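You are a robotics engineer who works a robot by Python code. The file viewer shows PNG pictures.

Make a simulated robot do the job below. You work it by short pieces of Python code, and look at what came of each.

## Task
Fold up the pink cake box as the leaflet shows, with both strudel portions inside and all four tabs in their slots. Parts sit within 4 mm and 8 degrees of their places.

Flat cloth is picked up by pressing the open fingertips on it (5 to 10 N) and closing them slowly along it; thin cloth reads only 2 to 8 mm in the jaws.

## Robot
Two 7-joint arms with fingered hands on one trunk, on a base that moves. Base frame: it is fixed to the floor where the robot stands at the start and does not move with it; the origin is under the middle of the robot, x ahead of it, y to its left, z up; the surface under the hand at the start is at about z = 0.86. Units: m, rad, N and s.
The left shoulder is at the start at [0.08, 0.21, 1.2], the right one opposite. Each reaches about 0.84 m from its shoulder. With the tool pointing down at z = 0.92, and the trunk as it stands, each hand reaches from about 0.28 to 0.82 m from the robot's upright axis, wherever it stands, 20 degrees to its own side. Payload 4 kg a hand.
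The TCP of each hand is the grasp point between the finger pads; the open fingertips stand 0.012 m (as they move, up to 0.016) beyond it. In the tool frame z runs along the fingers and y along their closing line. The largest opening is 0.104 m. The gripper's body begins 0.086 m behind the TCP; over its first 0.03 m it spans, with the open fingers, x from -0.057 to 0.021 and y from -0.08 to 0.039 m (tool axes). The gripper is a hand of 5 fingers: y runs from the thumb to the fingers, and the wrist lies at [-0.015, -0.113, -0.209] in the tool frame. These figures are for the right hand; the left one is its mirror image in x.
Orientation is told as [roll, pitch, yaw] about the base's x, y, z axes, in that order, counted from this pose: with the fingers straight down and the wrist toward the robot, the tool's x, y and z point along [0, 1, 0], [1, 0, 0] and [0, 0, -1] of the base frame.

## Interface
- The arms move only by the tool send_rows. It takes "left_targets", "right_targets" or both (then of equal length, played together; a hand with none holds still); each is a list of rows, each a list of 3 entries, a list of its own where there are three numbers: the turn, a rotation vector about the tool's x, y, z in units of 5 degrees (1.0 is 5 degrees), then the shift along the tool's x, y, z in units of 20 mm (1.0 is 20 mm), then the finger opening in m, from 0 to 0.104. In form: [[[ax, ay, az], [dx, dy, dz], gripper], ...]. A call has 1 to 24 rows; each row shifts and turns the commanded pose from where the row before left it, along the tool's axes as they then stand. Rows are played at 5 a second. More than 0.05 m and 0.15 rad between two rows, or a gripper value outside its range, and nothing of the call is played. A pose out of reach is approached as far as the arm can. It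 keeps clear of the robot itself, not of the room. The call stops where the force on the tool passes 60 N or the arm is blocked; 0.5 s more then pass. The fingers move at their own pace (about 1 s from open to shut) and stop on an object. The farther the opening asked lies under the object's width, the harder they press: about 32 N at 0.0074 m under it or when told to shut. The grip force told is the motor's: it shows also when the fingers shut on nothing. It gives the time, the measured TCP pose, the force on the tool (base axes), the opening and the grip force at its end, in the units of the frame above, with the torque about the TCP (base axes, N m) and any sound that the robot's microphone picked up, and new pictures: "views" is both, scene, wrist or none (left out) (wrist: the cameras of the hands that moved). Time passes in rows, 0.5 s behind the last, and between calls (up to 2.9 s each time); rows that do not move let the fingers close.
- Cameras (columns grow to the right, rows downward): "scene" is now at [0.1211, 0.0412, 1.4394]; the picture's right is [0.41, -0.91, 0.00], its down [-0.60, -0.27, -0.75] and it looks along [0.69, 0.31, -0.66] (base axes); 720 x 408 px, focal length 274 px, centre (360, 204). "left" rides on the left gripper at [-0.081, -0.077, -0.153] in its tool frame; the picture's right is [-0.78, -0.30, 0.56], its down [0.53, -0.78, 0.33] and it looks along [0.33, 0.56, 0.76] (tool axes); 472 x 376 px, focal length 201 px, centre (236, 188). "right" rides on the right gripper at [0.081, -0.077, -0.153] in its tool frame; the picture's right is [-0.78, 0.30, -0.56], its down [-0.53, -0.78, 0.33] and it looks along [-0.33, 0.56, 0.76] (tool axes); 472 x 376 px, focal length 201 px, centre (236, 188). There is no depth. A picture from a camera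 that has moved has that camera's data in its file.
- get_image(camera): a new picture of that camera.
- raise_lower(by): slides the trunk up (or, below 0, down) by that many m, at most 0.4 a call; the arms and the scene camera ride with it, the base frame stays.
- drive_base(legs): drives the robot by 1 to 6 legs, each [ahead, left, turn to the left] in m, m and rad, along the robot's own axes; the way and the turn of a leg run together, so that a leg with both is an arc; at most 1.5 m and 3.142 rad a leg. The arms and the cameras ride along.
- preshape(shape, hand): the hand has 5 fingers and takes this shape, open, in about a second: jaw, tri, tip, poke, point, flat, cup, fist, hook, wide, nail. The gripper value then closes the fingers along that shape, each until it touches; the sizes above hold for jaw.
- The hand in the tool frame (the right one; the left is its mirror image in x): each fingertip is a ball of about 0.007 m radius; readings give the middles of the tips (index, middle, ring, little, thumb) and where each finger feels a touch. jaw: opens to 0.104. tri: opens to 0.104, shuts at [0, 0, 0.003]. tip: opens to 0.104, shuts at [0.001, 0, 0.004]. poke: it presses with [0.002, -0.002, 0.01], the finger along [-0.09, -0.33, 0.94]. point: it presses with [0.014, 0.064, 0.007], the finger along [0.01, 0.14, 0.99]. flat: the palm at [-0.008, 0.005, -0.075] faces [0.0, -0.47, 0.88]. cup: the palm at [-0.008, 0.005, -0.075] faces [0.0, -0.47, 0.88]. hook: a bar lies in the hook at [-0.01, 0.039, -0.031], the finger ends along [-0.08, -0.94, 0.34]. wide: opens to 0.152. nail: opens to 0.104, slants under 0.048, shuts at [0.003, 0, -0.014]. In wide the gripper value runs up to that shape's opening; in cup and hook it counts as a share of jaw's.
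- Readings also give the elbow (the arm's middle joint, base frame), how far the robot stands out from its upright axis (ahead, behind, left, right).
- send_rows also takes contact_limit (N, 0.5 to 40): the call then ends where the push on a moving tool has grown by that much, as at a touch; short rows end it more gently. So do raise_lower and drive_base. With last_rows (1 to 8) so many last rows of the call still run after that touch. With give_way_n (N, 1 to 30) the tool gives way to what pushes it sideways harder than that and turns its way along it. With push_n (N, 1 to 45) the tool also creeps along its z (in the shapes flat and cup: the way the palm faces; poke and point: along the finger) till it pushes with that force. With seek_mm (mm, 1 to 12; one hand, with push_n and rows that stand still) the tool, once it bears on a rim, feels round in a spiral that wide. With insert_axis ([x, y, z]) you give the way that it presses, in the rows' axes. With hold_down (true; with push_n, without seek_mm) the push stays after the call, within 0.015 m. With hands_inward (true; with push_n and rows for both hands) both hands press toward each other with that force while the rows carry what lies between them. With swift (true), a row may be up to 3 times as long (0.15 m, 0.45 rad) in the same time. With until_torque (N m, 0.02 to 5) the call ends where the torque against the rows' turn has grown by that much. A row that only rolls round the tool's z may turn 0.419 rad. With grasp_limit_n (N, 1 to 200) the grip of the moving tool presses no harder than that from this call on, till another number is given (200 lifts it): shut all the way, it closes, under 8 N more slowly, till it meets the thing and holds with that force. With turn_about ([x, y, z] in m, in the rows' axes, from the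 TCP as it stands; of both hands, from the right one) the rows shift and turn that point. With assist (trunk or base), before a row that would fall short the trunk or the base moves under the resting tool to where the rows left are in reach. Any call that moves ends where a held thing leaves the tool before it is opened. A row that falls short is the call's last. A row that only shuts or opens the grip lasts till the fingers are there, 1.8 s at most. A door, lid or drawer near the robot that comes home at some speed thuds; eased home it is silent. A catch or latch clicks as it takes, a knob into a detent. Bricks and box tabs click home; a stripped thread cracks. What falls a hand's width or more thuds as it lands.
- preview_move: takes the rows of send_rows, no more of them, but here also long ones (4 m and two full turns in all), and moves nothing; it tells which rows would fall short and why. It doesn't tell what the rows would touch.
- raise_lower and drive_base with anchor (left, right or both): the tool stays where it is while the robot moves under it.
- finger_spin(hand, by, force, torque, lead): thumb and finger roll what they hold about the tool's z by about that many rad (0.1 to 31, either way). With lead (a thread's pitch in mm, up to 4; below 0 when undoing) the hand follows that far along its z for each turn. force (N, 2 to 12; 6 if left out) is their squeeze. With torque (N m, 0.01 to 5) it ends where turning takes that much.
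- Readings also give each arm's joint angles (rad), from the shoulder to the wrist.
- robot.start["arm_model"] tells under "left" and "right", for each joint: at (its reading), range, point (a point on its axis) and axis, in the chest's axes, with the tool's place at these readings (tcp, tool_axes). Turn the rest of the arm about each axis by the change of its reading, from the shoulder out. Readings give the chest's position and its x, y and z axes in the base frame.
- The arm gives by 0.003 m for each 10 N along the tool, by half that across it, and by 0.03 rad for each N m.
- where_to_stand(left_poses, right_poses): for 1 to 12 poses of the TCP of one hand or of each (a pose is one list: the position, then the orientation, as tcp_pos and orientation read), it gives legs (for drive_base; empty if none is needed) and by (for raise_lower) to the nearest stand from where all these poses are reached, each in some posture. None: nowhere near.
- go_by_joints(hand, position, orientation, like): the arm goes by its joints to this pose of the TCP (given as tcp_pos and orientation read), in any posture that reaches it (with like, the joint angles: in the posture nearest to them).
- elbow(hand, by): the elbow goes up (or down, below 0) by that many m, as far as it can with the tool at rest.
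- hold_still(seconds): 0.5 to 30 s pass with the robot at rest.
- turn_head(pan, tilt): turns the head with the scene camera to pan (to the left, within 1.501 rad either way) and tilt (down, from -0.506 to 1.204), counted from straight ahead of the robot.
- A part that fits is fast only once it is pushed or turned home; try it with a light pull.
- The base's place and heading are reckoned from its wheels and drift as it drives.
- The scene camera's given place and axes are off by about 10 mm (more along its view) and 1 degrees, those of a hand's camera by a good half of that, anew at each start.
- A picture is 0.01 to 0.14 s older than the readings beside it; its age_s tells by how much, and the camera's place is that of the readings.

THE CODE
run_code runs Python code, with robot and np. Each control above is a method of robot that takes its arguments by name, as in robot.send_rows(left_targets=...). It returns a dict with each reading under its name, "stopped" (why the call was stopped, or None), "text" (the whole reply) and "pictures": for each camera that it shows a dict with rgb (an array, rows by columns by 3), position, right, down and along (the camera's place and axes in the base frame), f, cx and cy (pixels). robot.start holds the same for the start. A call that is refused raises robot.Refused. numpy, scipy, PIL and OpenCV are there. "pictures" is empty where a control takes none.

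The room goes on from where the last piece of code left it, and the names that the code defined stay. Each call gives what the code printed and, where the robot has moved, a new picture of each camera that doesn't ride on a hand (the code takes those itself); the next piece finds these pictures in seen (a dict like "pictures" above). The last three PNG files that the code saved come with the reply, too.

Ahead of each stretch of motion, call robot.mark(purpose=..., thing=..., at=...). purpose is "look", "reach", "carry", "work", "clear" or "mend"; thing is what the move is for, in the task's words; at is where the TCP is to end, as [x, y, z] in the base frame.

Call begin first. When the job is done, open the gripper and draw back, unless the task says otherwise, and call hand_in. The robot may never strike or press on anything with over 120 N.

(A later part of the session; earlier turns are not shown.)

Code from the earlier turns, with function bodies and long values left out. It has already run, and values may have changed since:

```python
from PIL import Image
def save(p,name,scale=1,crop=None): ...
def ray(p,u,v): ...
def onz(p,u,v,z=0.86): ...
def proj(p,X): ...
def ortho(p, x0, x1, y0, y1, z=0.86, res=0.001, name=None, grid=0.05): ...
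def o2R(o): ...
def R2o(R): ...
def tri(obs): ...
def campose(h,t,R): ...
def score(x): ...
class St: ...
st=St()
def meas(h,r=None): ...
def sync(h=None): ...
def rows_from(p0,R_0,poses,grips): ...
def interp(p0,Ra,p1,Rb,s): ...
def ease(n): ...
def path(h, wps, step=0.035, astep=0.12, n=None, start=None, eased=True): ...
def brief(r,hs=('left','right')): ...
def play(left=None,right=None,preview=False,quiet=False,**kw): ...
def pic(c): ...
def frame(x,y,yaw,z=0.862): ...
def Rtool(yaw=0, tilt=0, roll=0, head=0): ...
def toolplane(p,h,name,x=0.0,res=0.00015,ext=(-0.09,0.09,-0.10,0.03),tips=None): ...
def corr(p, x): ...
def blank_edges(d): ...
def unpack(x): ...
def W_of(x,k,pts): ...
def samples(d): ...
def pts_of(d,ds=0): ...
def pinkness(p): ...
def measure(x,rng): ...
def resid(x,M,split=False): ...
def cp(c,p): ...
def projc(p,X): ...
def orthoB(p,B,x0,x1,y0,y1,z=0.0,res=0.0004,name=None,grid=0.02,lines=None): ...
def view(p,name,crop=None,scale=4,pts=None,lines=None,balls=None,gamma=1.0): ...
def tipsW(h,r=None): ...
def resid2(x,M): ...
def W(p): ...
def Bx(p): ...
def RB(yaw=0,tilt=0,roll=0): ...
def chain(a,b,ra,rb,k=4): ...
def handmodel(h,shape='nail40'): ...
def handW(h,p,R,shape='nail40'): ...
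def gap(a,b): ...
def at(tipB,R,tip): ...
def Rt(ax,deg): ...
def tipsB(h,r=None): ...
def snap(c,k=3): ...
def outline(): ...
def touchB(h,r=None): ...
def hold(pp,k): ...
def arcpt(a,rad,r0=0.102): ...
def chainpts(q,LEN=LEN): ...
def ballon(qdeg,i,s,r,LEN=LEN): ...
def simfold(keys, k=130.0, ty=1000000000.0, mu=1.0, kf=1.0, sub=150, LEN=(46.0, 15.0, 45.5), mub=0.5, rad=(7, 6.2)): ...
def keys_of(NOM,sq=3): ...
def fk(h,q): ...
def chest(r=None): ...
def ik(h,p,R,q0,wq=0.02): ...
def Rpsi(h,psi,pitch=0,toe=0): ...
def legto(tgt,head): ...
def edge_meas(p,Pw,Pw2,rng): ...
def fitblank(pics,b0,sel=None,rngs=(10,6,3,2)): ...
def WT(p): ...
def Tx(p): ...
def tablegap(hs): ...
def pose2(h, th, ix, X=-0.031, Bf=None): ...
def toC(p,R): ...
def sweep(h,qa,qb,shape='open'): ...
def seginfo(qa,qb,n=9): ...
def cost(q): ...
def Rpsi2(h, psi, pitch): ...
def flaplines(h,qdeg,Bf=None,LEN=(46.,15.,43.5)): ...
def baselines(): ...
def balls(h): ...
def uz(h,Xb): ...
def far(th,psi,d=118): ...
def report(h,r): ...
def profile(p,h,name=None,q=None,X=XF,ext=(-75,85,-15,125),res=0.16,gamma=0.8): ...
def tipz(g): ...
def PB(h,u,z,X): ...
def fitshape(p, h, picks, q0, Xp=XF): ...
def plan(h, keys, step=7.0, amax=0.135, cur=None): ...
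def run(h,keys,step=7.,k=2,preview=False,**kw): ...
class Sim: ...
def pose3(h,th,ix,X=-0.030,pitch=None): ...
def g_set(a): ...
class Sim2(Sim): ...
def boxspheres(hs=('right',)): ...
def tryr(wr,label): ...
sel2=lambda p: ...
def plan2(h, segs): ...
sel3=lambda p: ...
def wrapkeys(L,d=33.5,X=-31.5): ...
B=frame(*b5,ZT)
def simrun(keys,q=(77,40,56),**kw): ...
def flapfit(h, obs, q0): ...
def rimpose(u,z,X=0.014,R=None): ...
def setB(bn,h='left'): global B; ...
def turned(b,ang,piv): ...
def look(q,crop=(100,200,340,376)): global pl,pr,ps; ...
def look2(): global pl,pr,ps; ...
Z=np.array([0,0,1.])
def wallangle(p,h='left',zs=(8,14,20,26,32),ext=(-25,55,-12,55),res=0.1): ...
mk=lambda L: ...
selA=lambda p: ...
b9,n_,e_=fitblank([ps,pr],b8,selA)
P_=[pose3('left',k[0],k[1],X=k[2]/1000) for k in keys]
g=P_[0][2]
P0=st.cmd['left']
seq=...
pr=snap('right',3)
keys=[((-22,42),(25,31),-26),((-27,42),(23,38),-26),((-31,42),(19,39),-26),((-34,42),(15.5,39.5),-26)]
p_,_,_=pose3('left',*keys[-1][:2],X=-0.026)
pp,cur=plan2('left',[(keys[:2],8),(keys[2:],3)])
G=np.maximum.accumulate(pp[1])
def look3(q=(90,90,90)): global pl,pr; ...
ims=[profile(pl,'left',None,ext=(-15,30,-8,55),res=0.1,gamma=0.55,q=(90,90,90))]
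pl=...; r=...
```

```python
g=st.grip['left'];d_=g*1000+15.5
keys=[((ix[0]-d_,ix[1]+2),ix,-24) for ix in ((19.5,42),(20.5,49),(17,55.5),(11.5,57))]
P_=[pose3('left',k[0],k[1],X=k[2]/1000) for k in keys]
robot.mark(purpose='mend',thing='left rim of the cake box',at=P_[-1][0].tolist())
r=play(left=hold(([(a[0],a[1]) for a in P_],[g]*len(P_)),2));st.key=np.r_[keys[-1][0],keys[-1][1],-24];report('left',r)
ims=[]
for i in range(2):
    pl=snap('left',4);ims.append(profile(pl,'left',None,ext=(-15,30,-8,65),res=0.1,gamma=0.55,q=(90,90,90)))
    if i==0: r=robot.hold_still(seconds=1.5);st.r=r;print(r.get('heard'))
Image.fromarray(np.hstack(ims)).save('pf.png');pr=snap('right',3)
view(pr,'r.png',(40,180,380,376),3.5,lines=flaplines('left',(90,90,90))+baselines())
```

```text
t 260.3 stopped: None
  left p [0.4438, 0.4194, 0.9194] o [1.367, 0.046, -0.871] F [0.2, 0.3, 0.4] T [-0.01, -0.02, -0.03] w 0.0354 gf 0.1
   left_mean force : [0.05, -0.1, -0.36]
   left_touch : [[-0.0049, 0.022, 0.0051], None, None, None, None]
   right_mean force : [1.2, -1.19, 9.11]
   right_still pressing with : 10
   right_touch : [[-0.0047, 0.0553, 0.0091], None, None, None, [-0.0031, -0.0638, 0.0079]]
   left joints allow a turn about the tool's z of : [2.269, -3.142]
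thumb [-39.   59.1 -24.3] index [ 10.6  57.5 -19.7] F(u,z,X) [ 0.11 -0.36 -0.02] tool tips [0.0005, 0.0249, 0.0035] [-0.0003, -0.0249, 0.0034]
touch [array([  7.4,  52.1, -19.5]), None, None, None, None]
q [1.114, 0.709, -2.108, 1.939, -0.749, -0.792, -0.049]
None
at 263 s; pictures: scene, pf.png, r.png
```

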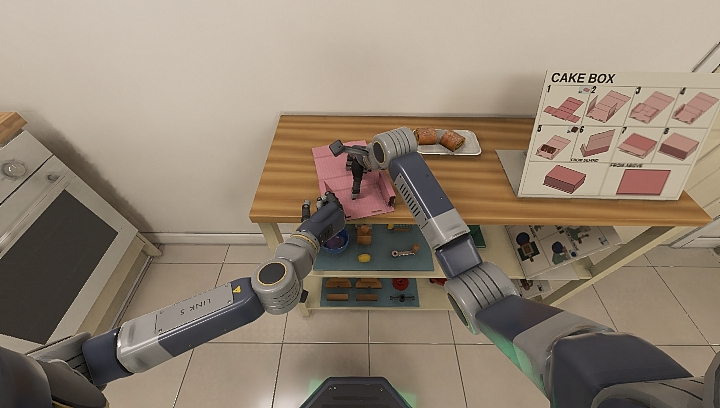

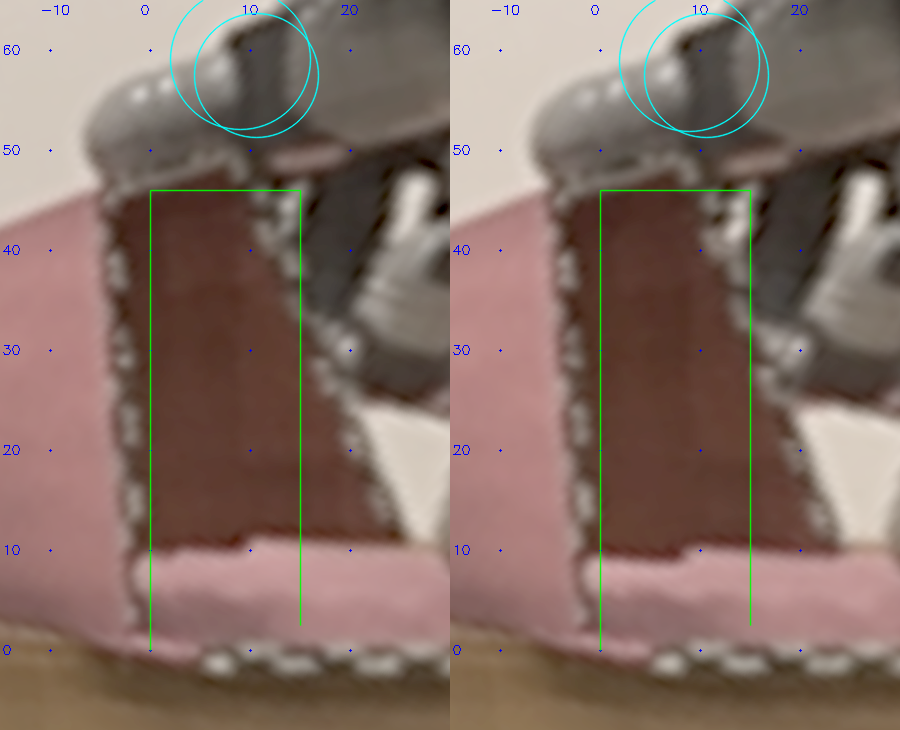

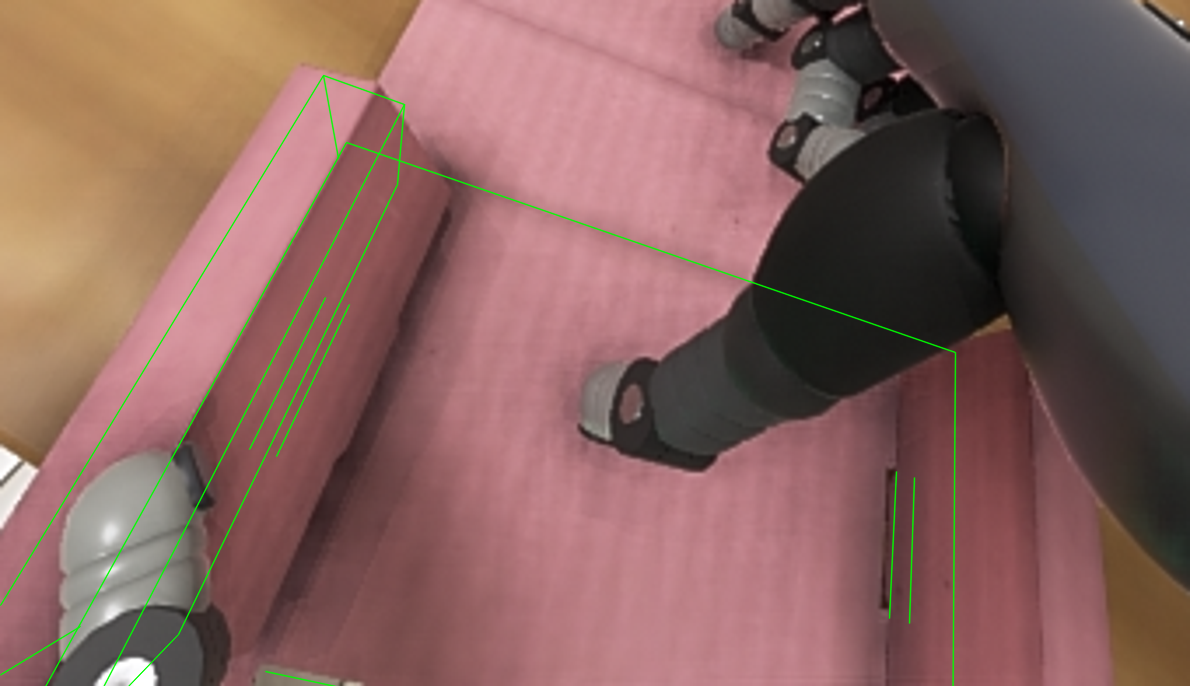

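```python
sync('left');pL4,RL=st.cmd['left'];Yb=B[1][:,1]
mk=lambda L,u0=10.6,z0=57.5:([(pL4-Yb*(a-u0)/1000+Z*(b_-z0)/1000,RL) for a,b_ in L],[g]*len(L))
pp=mk([(9.5,59),(7.5,58.5),(8,56.5),(9,54.8),(10,53.3),(10.5,52.3)])
robot.mark(purpose='work',thing='left tab of the cake box',at=pp[0][-1][0].tolist())
r=play(left=hold(pp,2));report('left',r)
def look4():
    global pl,pr
    pl=snap('left',4);profile(pl,'left','pf.png',ext=(-15,30,-8,65),res=0.09,gamma=0.55,q=(90,90,90));pr=snap('right',3)
    view(pr,'r.png',(40,180,380,376),3.5,lines=baselines())
look4()
```

```text
t 265.3 stopped: None
  left p [0.4438, 0.4185, 0.9152] o [1.372, 0.038, -0.865] F [-1.4, 1.0, 4.6] T [-0.04, -0.09, 0.0] w 0.0327 gf 0.0
   left_mean force : [-1.31, 0.98, 4.53]
   left_touch : [[-0.0056, 0.0253, 0.0045], None, None, None, None]
   right_mean force : [1.44, -0.08, 9.57]
   right_still pressing with : 10
   right_touch : [[-0.0037, 0.0525, 0.0109], None, None, None, [-0.0043, -0.0619, 0.0087]]
   left joints allow a turn about the tool's z of : [2.269, -2.967]
thumb [-38.3  54.7 -24.9] index [ 10.6  53.  -20.2] F(u,z,X) [-1.56  4.53 -0.51] tool tips [-0.0001, 0.0242, 0.0036] [-0.0003, -0.0249, 0.0034]
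touch [array([ 11.5,  47.4, -20.3]), None, None, None, None]
q [1.122, 0.693, -2.117, 1.922, -0.785, -0.782, -0.023]
at 266 s; pictures: scene, pf.png, r.png
```

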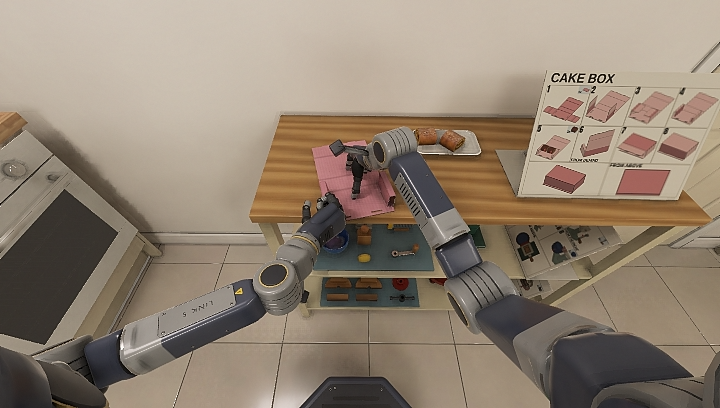

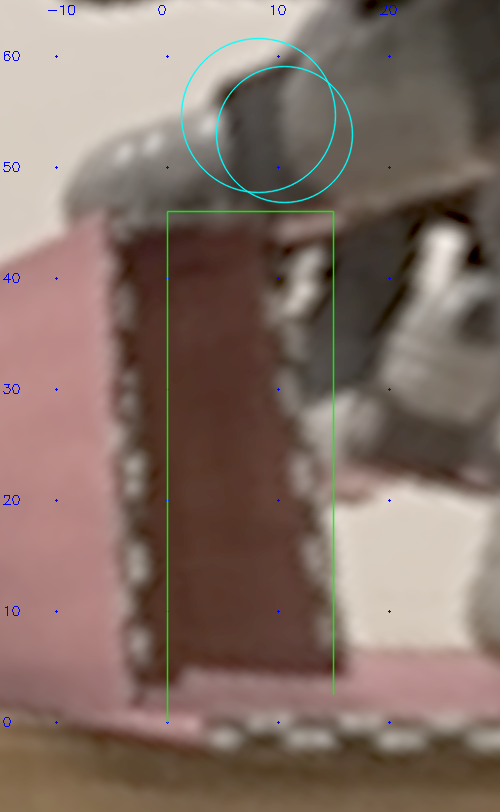

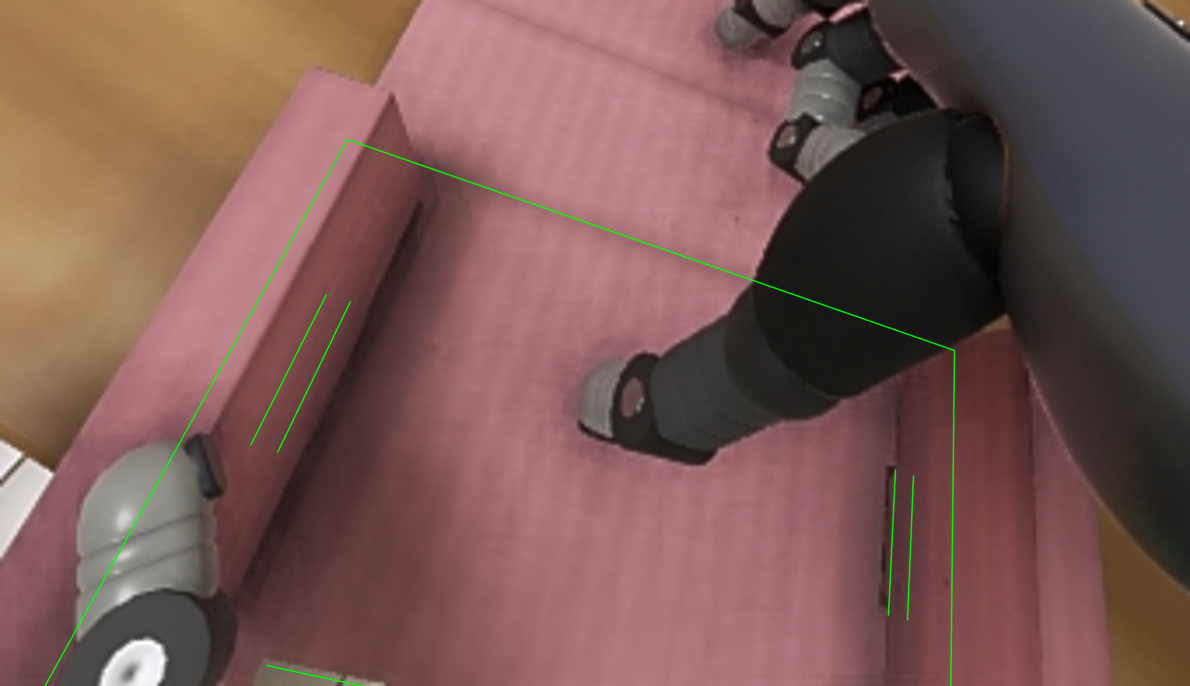

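```python
sync('right');pR1,RR=st.cmd['right'];t=uz('left',tipsB('right'))[4];print(t)
Xb=B[1][:,0]
pp=([(pR1+Z*0.011,RR),(pR1+Z*0.016+Yb*0.012,RR),(pR1+Z*0.016+Yb*0.030-Xb*0.002,RR),(pR1+Z*0.016+Yb*0.042-Xb*0.003,RR)],[0.104]*4)
robot.mark(purpose='work',thing='left tab of the cake box',at=(pR1+Z*0.006+Yb*0.058).tolist())
r=play(right=pp);sync('right');t=uz('left',tipsB('right'))[4];print('right thumb',t.round(1));report('left',r)
look4()
```

```text
[76.6239  9.8159 11.5375]
t 268.1 stopped: None
  right p [0.5481, 0.4264, 0.8819] o [0.261, -0.005, 0.541] F [-0.6, 0.6, 0.5] T [-0.04, 0.02, 0.02] w 0.0967 gf 0.1
   left_touch : [[-0.0054, 0.024, 0.0045], None, None, None, None]
   right joints allow a turn about the tool's z of : [1.396, -1.571]
right thumb [34.8 19.8  6.1]
thumb [-38.3  54.7 -24.4] index [ 11.1  53.3 -18.8] F(u,z,X) [-0.75  5.1  -1.06] tool tips [0.0002, 0.0248, 0.0044] [-0.0003, -0.0249, 0.0034]
touch [array([ 10.2,  47.8, -19.9]), None, None, None, None]
q [1.124, 0.693, -2.119, 1.923, -0.787, -0.782, -0.023]
at 269 s; pictures: scene, pf.png, r.png
```

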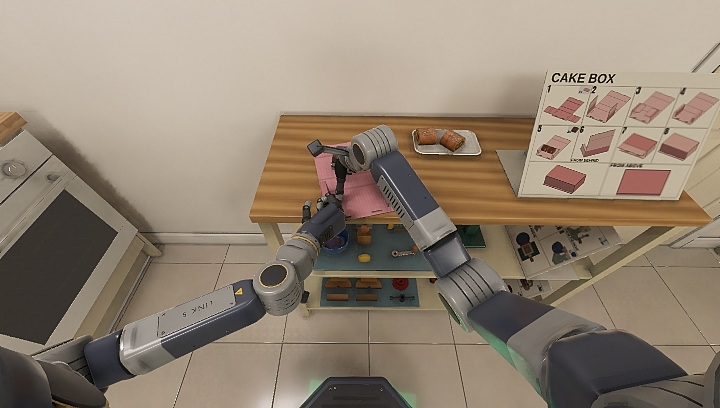

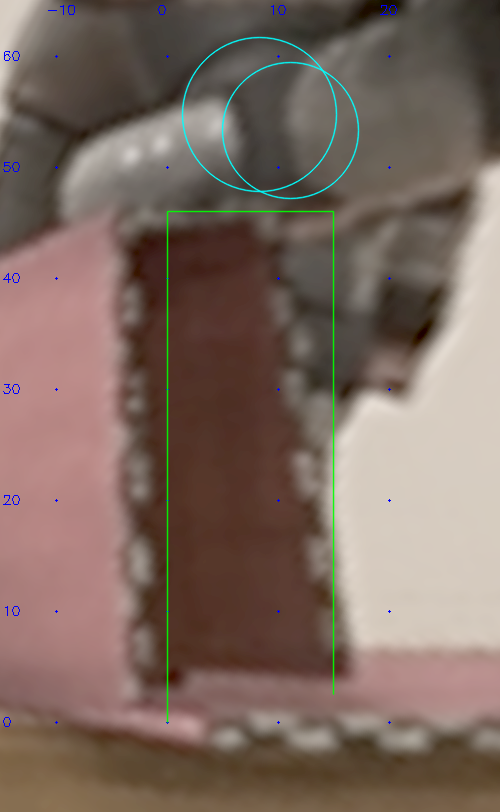

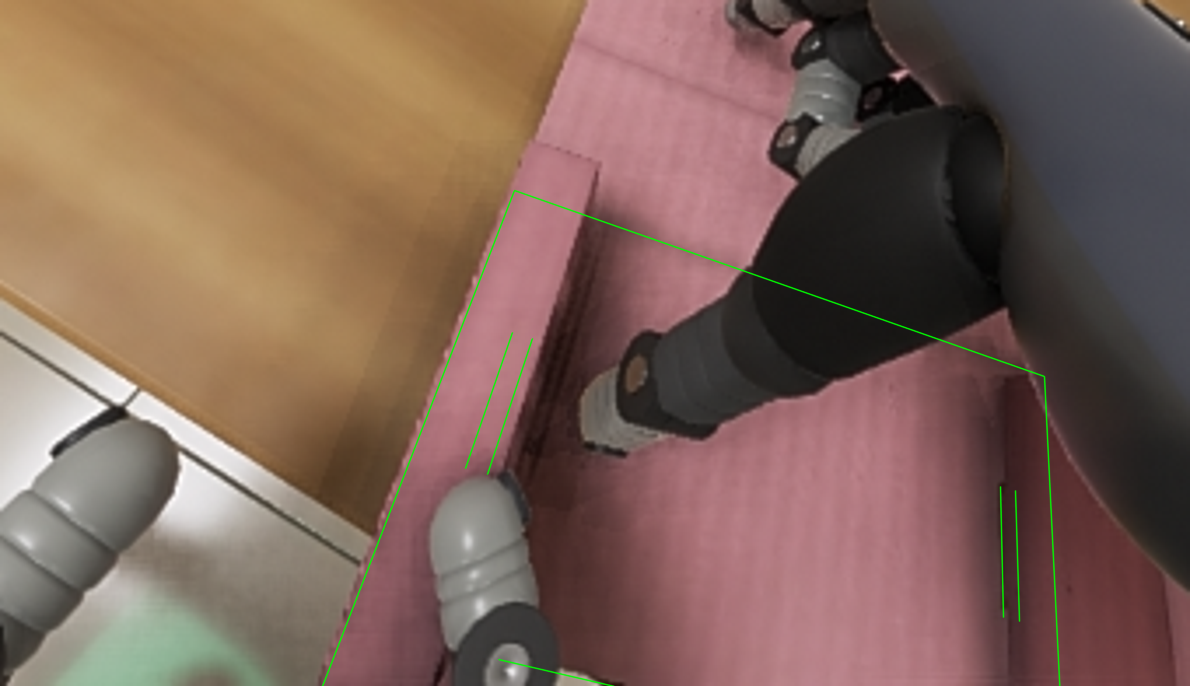

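```python
pR2,RR=st.cmd['right']
mkr=lambda L:([(pR2-Yb*(a-34.8)/1000+Z*(b_-19.8)/1000-Xb*0.002,RR) for a,b_ in L],[0.104]*len(L))
r=play(right=mkr([(30,16),(27,14.5),(25.5,14),(24.3,14),(23.2,14)]));print('right thumb',uz('left',tipsB('right'))[4].round(1),r.get('right_touch'))
ims=[];pl=snap('left',3);ims.append(profile(pl,'left',None,ext=(-15,30,-8,65),res=0.1,gamma=0.55,q=(90,90,90)))
if not r.get('heard'):
    r=play(right=mkr([(22.2,14),(21.2,14)]));print('right thumb',uz('left',tipsB('right'))[4].round(1),r.get('right_touch'))
    pl=snap('left',3);ims.append(profile(pl,'left',None,ext=(-15,30,-8,65),res=0.1,gamma=0.55,q=(90,90,90)))
report('left',r)
Image.fromarray(np.hstack(ims)).save('pf.png');pr=snap('right',3);view(pr,'r.png',(40,180,380,376),3.5,lines=baselines())
```

```text
t 272.3 stopped: None
  right p [0.5412, 0.435, 0.8749] o [0.258, -0.004, 0.543] F [0.9, -0.4, -0.1] T [0.01, 0.02, 0.04] w 0.1011 gf 0.2
   left_touch : [[-0.0057, 0.025, 0.0039], None, None, None, None]
   right_touch : [None, None, None, None, [0.0055, -0.0602, 0.0049]]
   right joints allow a turn about the tool's z of : [1.396, -1.571]
right thumb [26.4 12.6  3.1] [None, None, None, None, [0.0055, -0.0602, 0.0049]]
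t 273.2 stopped: None
  right p [0.539, 0.4364, 0.876] o [0.256, -0.004, 0.545] F [2.3, -1.4, 1.1] T [-0.02, 0.05, 0.17] w 0.0974 gf 0.0
   left_touch : [[-0.0062, 0.024, 0.0049], None, None, None, None]
   right_touch : [None, None, None, None, [0.003, -0.0598, 0.0041]]
   right joints allow a turn about the tool's z of : [1.396, -1.571]
right thumb [24.7 13.9  3.6] [None, None, None, None, [0.003, -0.0598, 0.0041]]
thumb [-37.4  55.4 -24.3] index [ 11.6  54.9 -19.5] F(u,z,X) [-1.67  4.8  -0.29] tool tips [0.0009, 0.0244, 0.0034] [-0.0003, -0.0249, 0.0034]
touch [array([ 11. ,  47.6, -19.5]), None, None, None, None]
q [1.124, 0.693, -2.119, 1.923, -0.789, -0.782, -0.023]
at 274 s; pictures: scene, pf.png, r.png
```

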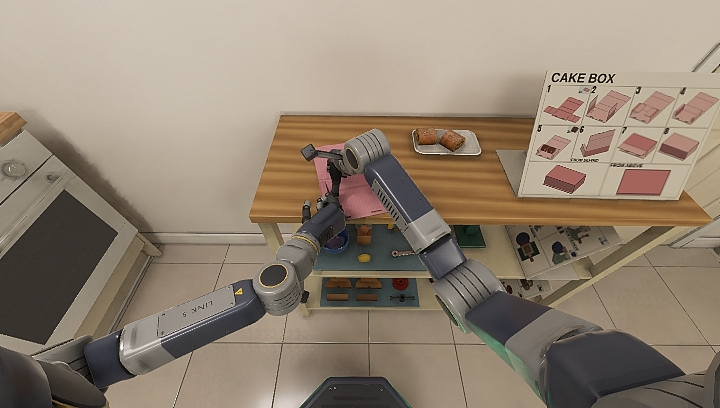

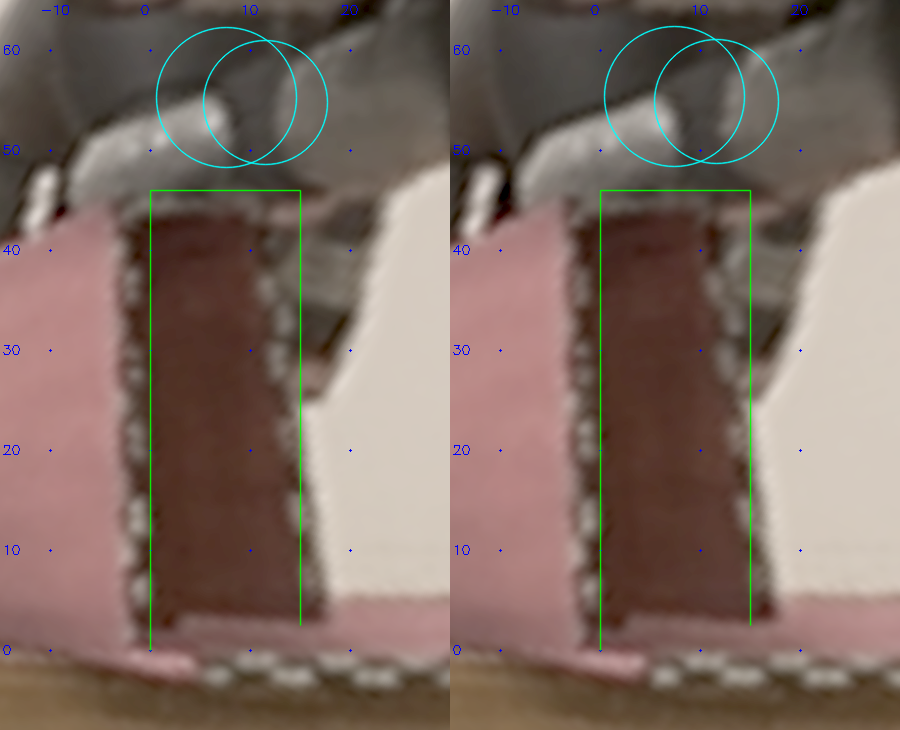

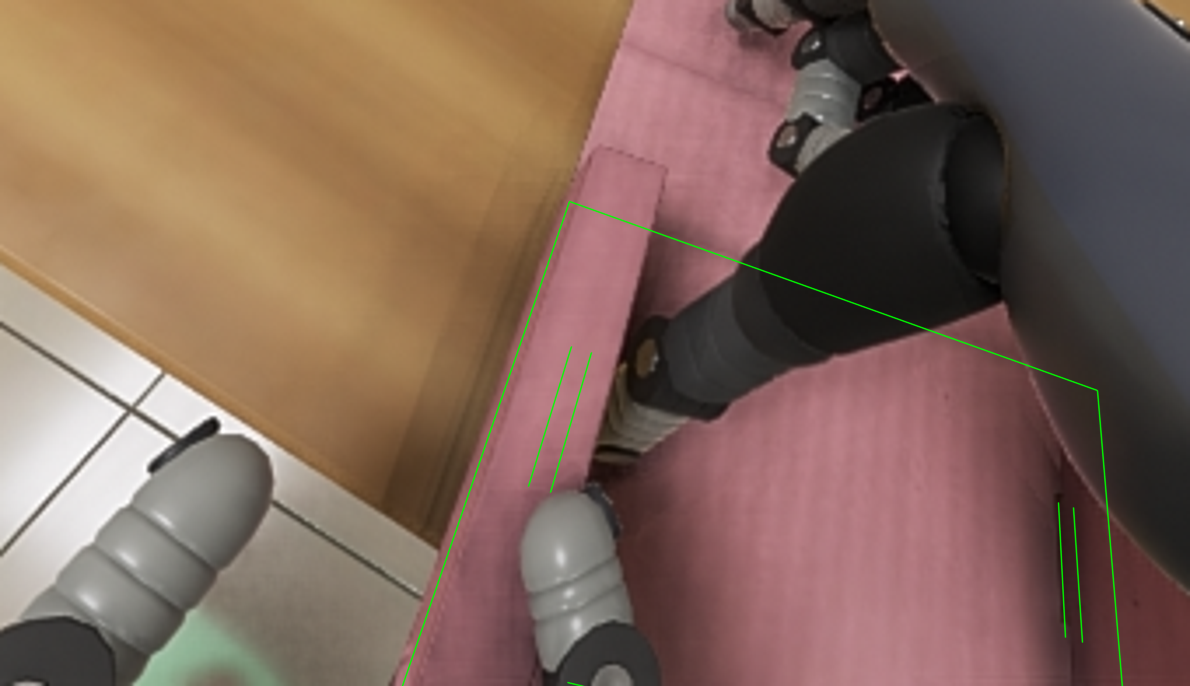

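```python
pL5,RL=st.cmd['left']
L=[0.8,1.5,1.9,1.9,0.8,-0.4,-0.8]
robot.mark(purpose='work',thing='left tab of the cake box',at=(pL5-Z*0.0008).tolist())
r=play(left=hold(([(pL5+Z*a/1000,RL) for a in L],[g]*len(L)),1));print('right thumb',uz('left',tipsB('right'))[4].round(1),r.get('right_touch'),r.get('right_mean force'));report('left',r)
look4()
```

```text
t 275.9 stopped: None
  left p [0.4427, 0.4187, 0.9154] o [1.376, 0.035, -0.868] F [-2.9, 0.5, 7.3] T [-0.08, -0.09, -0.05] w 0.0341 gf 0.1
   left_touch : [[-0.0033, 0.0257, 0.0038], None, None, None, None]
   right_touch : [None, None, None, None, [0.007, -0.064, 0.0021]]
   left joints allow a turn about the tool's z of : [1.92, -2.967]
right thumb [20.4 15.2  0.9] [None, None, None, None, [0.007, -0.064, 0.0021]] None
thumb [-39.1  54.8 -25.6] index [ 10.4  52.4 -20. ] F(u,z,X) [-2.08  7.3  -2.08] tool tips [-0.0007, 0.0249, 0.0047] [-0.0003, -0.0249, 0.0034]
touch [array([ 11.2,  50. , -21.3]), None, None, None, None]
q [1.127, 0.693, -2.124, 1.923, -0.794, -0.78, -0.017]
at 276 s; pictures: scene, pf.png, r.png
```

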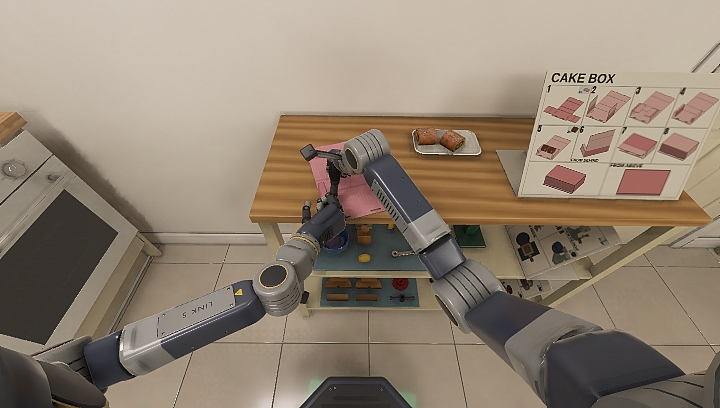

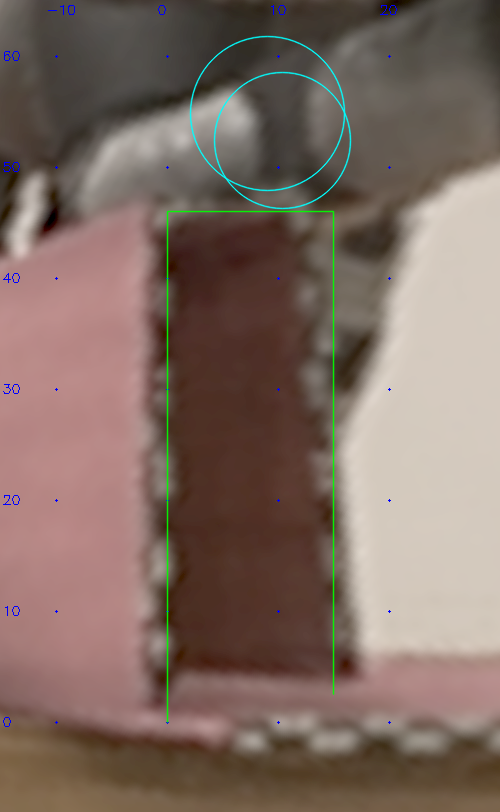

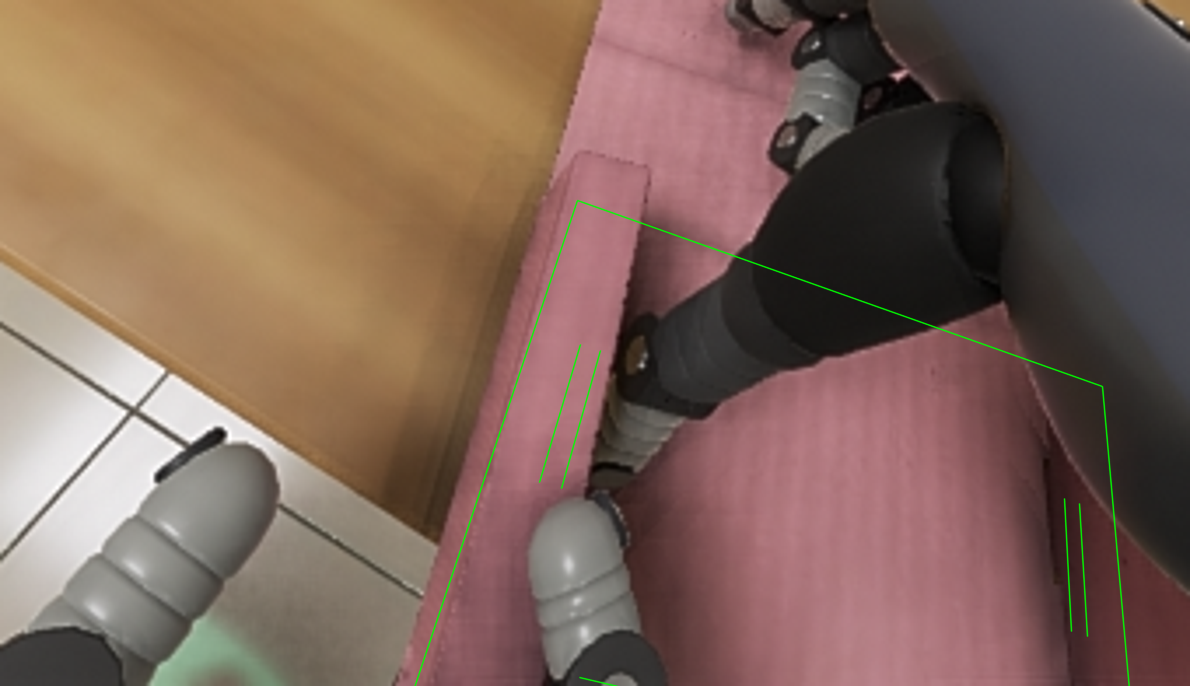

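```python
pR3,RR=st.cmd['right']
L=[(1.2,1),(2.4,2.3),(3.6,3.8),(4.6,5.3),(5.4,6.8)]
robot.mark(purpose='work',thing='left tab of the cake box',at=(pR3+Yb*0.0054+Z*0.0068).tolist())
r=play(right=([(pR3+Yb*a/1000+Z*b_/1000,RR) for a,b_ in L],[0.104]*len(L)));print('right thumb',uz('left',tipsB('right'))[4].round(1),r.get('right_touch'));report('left',r)
look4()
```

```text
t 277.3 stopped: None
  right p [0.5366, 0.4405, 0.8811] o [0.259, -0.006, 0.547] F [2.6, -3.0, -1.3] T [0.04, -0.09, 0.18] w 0.0991 gf 0.0
   left_touch : [[-0.0054, 0.0241, 0.0035], None, None, None, None]
   right_touch : [None, None, None, None, [0.0045, -0.0637, 0.0011]]
   right joints allow a turn about the tool's z of : [1.396, -1.571]
right thumb [19.1 19.9 -0.9] [None, None, None, None, [0.0045, -0.0637, 0.0011]]
thumb [-39.   55.2 -25.2] index [  9.4  53.4 -20.2] F(u,z,X) [-2.58  7.2  -0.88] tool tips [-0.0003, 0.0238, 0.0041] [-0.0003, -0.0249, 0.0034]
touch [array([  9.7,  48.5, -21.8]), None, None, None, None]
q [1.127, 0.693, -2.122, 1.923, -0.794, -0.78, -0.017]
at 277 s; pictures: scene, pf.png, r.png
```

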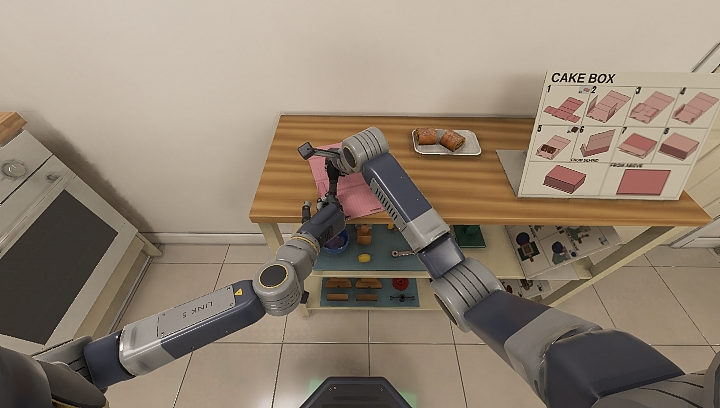

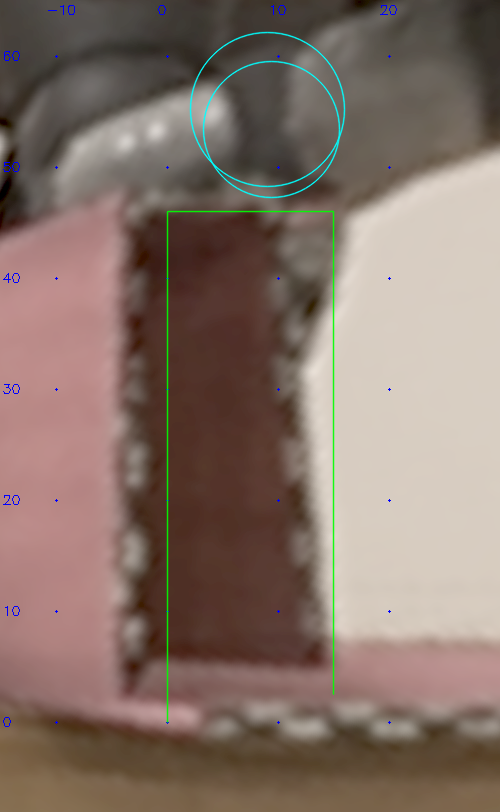

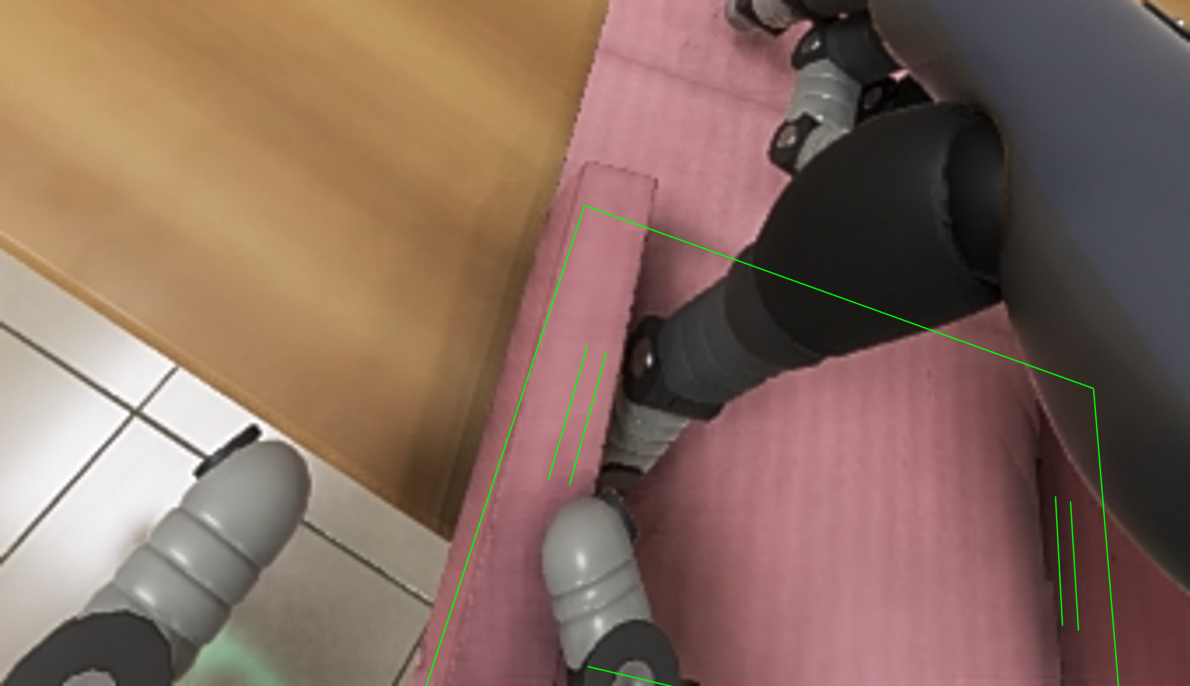

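```python
pR4,RR=st.cmd['right'];pL6,RL=st.cmd['left']
LL=[(0,0),(0.5,1.5),(2,4),(6,4),(7.5,2),(7.5,0),(7.5,-0.7),(7.5,-0.7),(7.5,-0.7),(7.5,-0.7),(7.5,-0.7)]
RRr=[(-3,-2),(-5,-4),(-5.5,-4),(-5.5,-4),(-5.5,-4),(-5.5,-4),(-5,-4),(-4,-4),(-3,-4),(-2,-4),(-1.2,-4)]
robot.mark(purpose='mend',thing='left tab of the cake box',at=(pR4-Yb*0.0012-Z*0.004).tolist())
r=play(left=([(pL6+Yb*a/1000+Z*b_/1000,RL) for a,b_ in LL],[g]*len(LL)),right=([(pR4+Yb*a/1000+Z*b_/1000,RR) for a,b_ in RRr],[0.104]*len(RRr)))
print('right thumb',uz('left',tipsB('right'))[4].round(1),r.get('right_touch'));report('left',r)
look4()
```

```text
t 280.0 stopped: None
  left p [0.4384, 0.4257, 0.9136] o [1.37, 0.035, -0.866] F [1.0, 0.6, 4.1] T [-0.07, -0.1, 0.05] w 0.0348 gf 0.1
  right p [0.5375, 0.4405, 0.8782] o [0.261, -0.006, 0.541] F [-0.4, -0.1, 0.6] T [0.04, 0.03, -0.02] w 0.1014 gf 0.0
   left_touch : [[-0.0058, 0.0242, 0.0046], None, None, None, None]
   right_touch : [None, None, None, None, [0.0058, -0.0598, 0.0064]]
   left joints allow a turn about the tool's z of : [1.92, -2.967]
   right joints allow a turn about the tool's z of : [1.396, -1.571]
right thumb [18.  15.5  5.2] [None, None, None, None, [0.0058, -0.0598, 0.0064]]
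thumb [-47.3  53.  -25.2] index [  1.1  51.2 -20.1] F(u,z,X) [0.09 4.1  1.16] tool tips [-0.0003, 0.0238, 0.0041] [-0.0003, -0.0249, 0.0034]
touch [array([  1.4,  45.7, -20.7]), None, None, None, None]
q [1.166, 0.712, -2.152, 1.936, -0.803, -0.77, 0.0]
at 280 s; pictures: scene, pf.png, r.png
```

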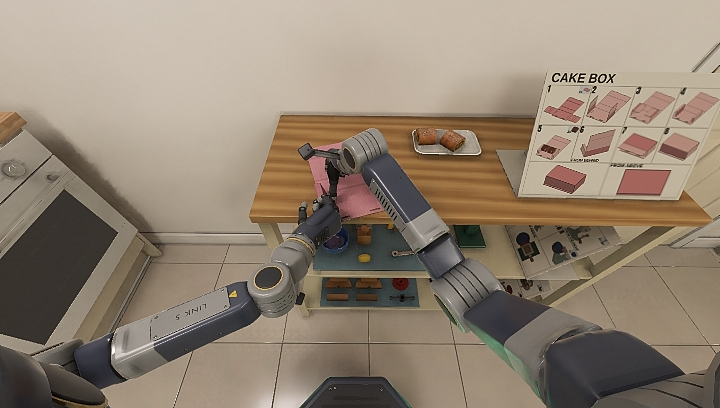

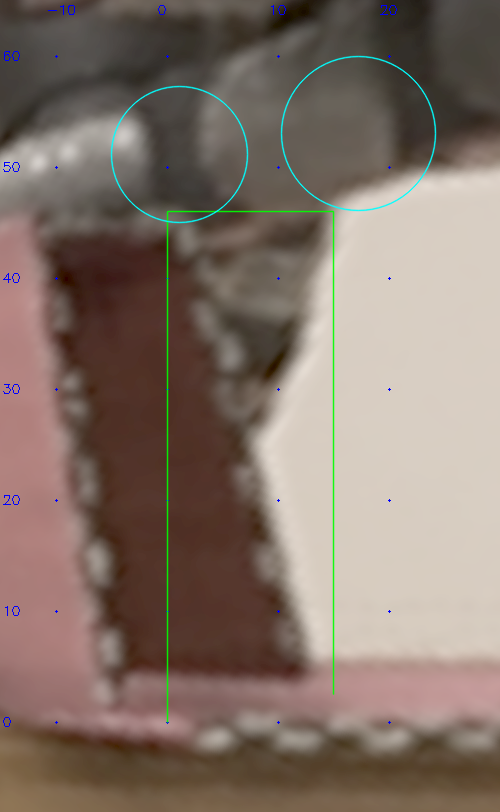

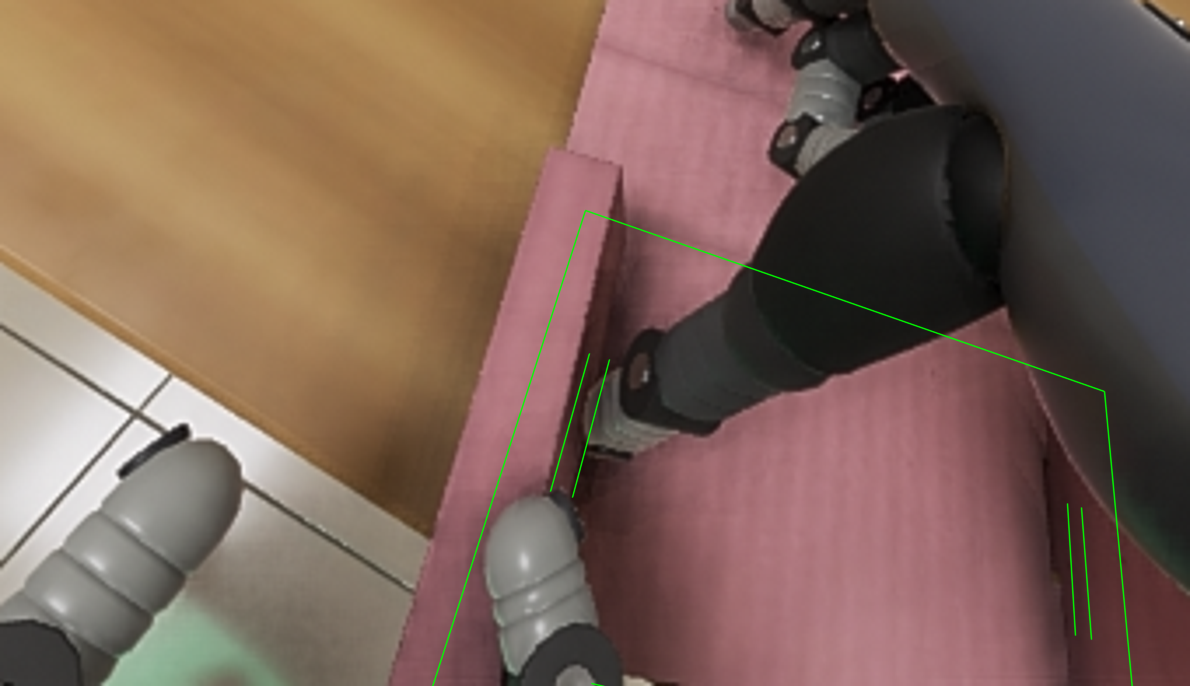

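```python
pR5,RR=st.cmd['right'];pL7,RL=st.cmd['left']
LL=[(0,0.3),(-1.5,0.7),(-3,1.0),(-4.5,1.2),(-6,1.3),(-7,1.0),(-7,0.2),(-7,-0.3)]
RRr=[(0.8,0.3),(1.2,0.8),(1.2,1.2),(1.2,1.5),(1.2,1.5),(1.2,1.5),(1.2,1),(1.2,0.5)]
robot.mark(purpose='work',thing='left tab of the cake box',at=(pL7-Yb*0.007).tolist())
r=play(left=([(pL7+Yb*a/1000+Z*b_/1000,RL) for a,b_ in LL],[g]*len(LL)),right=([(pR5+Yb*a/1000+Z*b_/1000,RR) for a,b_ in RRr],[0.104]*len(RRr)))
print('right thumb',uz('left',tipsB('right'))[4].round(1),r.get('right_touch'));report('left',r)
look4()
```

```text
t 282.5 stopped: None
  left p [0.4423, 0.4185, 0.9117] o [1.368, 0.041, -0.865] F [-0.6, -0.3, -0.4] T [-0.03, -0.03, 0.01] w 0.0336 gf 0.0
  right p [0.536, 0.4427, 0.8787] o [0.261, -0.005, 0.541] F [-0.5, -0.5, 0.1] T [-0.03, 0.01, 0.04] w 0.1017 gf 0.2
   left joints allow a turn about the tool's z of : [1.745, -2.967]
   right joints allow a turn about the tool's z of : [1.396, -1.571]
right thumb [15.1 16.8  3.2] None
thumb [-39.1  51.2 -26.2] index [ 10.8  49.1 -21.3] F(u,z,X) [-0.1  -0.4  -0.66] tool tips [-0.0003, 0.0253, 0.0037] [-0.0003, -0.0249, 0.0034]
q [1.131, 0.691, -2.133, 1.92, -0.796, -0.784, -0.017]
at 283 s; pictures: scene, pf.png, r.png
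```

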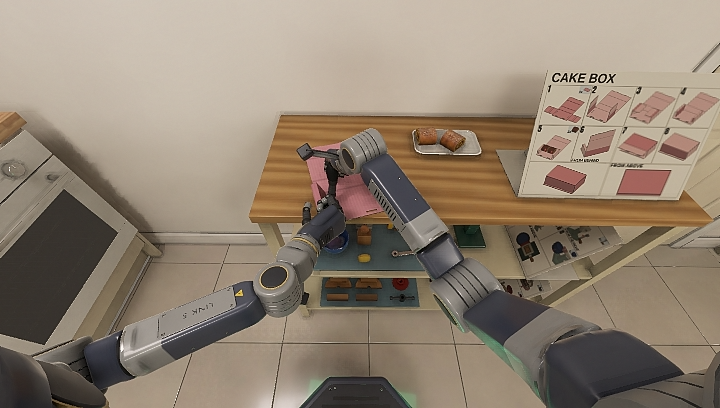

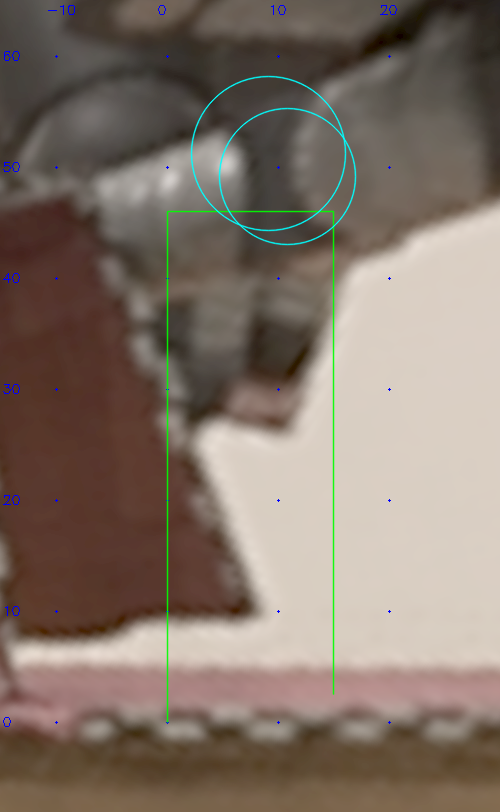

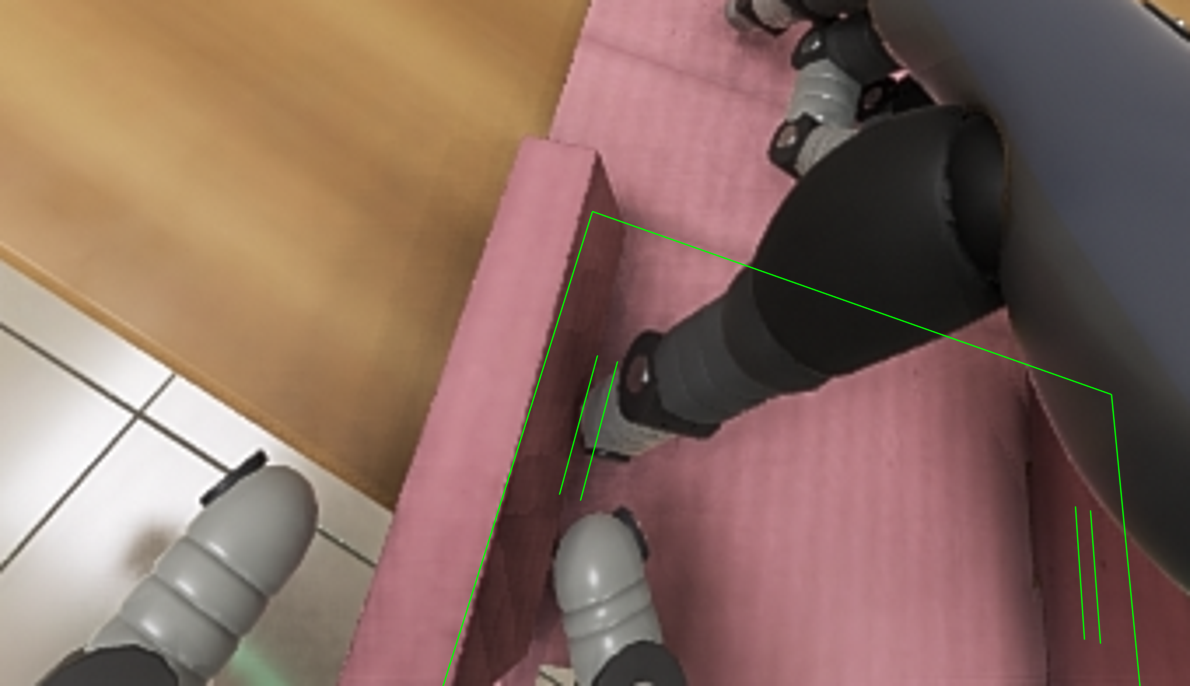

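```python
ps=snap('scene',4);pr=snap('right',4);pl=snap('left',4)
best=None
for ang in (0.08,0.11,0.14):
    g0=turned(b9,ang,[-0.0425,0.0845]);g0[:2]+=B[1][:2,1]*0.012
    o=fitblank([ps,pr],g0,selA);print(g0,o)
    if best is None or o[1]/(o[2]+0.1)>best[1]/(best[2]+0.1): best=o
b10=best[0];setB(b10)
print('right thumb',uz('left',tipsB('right'))[4].round(1));report('left',st.r)
q=(80,86,84)
profile(pl,'left','pf.png',ext=(-25,45,-8,65),res=0.09,gamma=0.55,q=q)
view(pr,'r.png',(40,180,380,376),3.5,lines=baselines()+flaplines('left',q));view(ps,'s.png',(290,125,420,240),8,lines=baselines())
```

```text
[0.5176 0.3702 0.6939] (array([0.5156, 0.3682, 0.662 ]), 64, 0.39)
[0.5187 0.3728 0.7239] (array([0.5156, 0.3682, 0.662 ]), 64, 0.39)
[0.5197 0.3755 0.7539] (array([0.5156, 0.3682, 0.662 ]), 64, 0.39)
right thumb [30.3 16.8  2.1]
thumb [-25.3  51.2 -24.7] index [ 24.8  49.1 -22.2] F(u,z,X) [-0.13 -0.4  -0.66] tool tips [-0.0003, 0.0253, 0.0037] [-0.0003, -0.0249, 0.0034]
q [1.131, 0.691, -2.133, 1.92, -0.796, -0.784, -0.017]
at 283 s; pictures: pf.png, r.png, s.png
```

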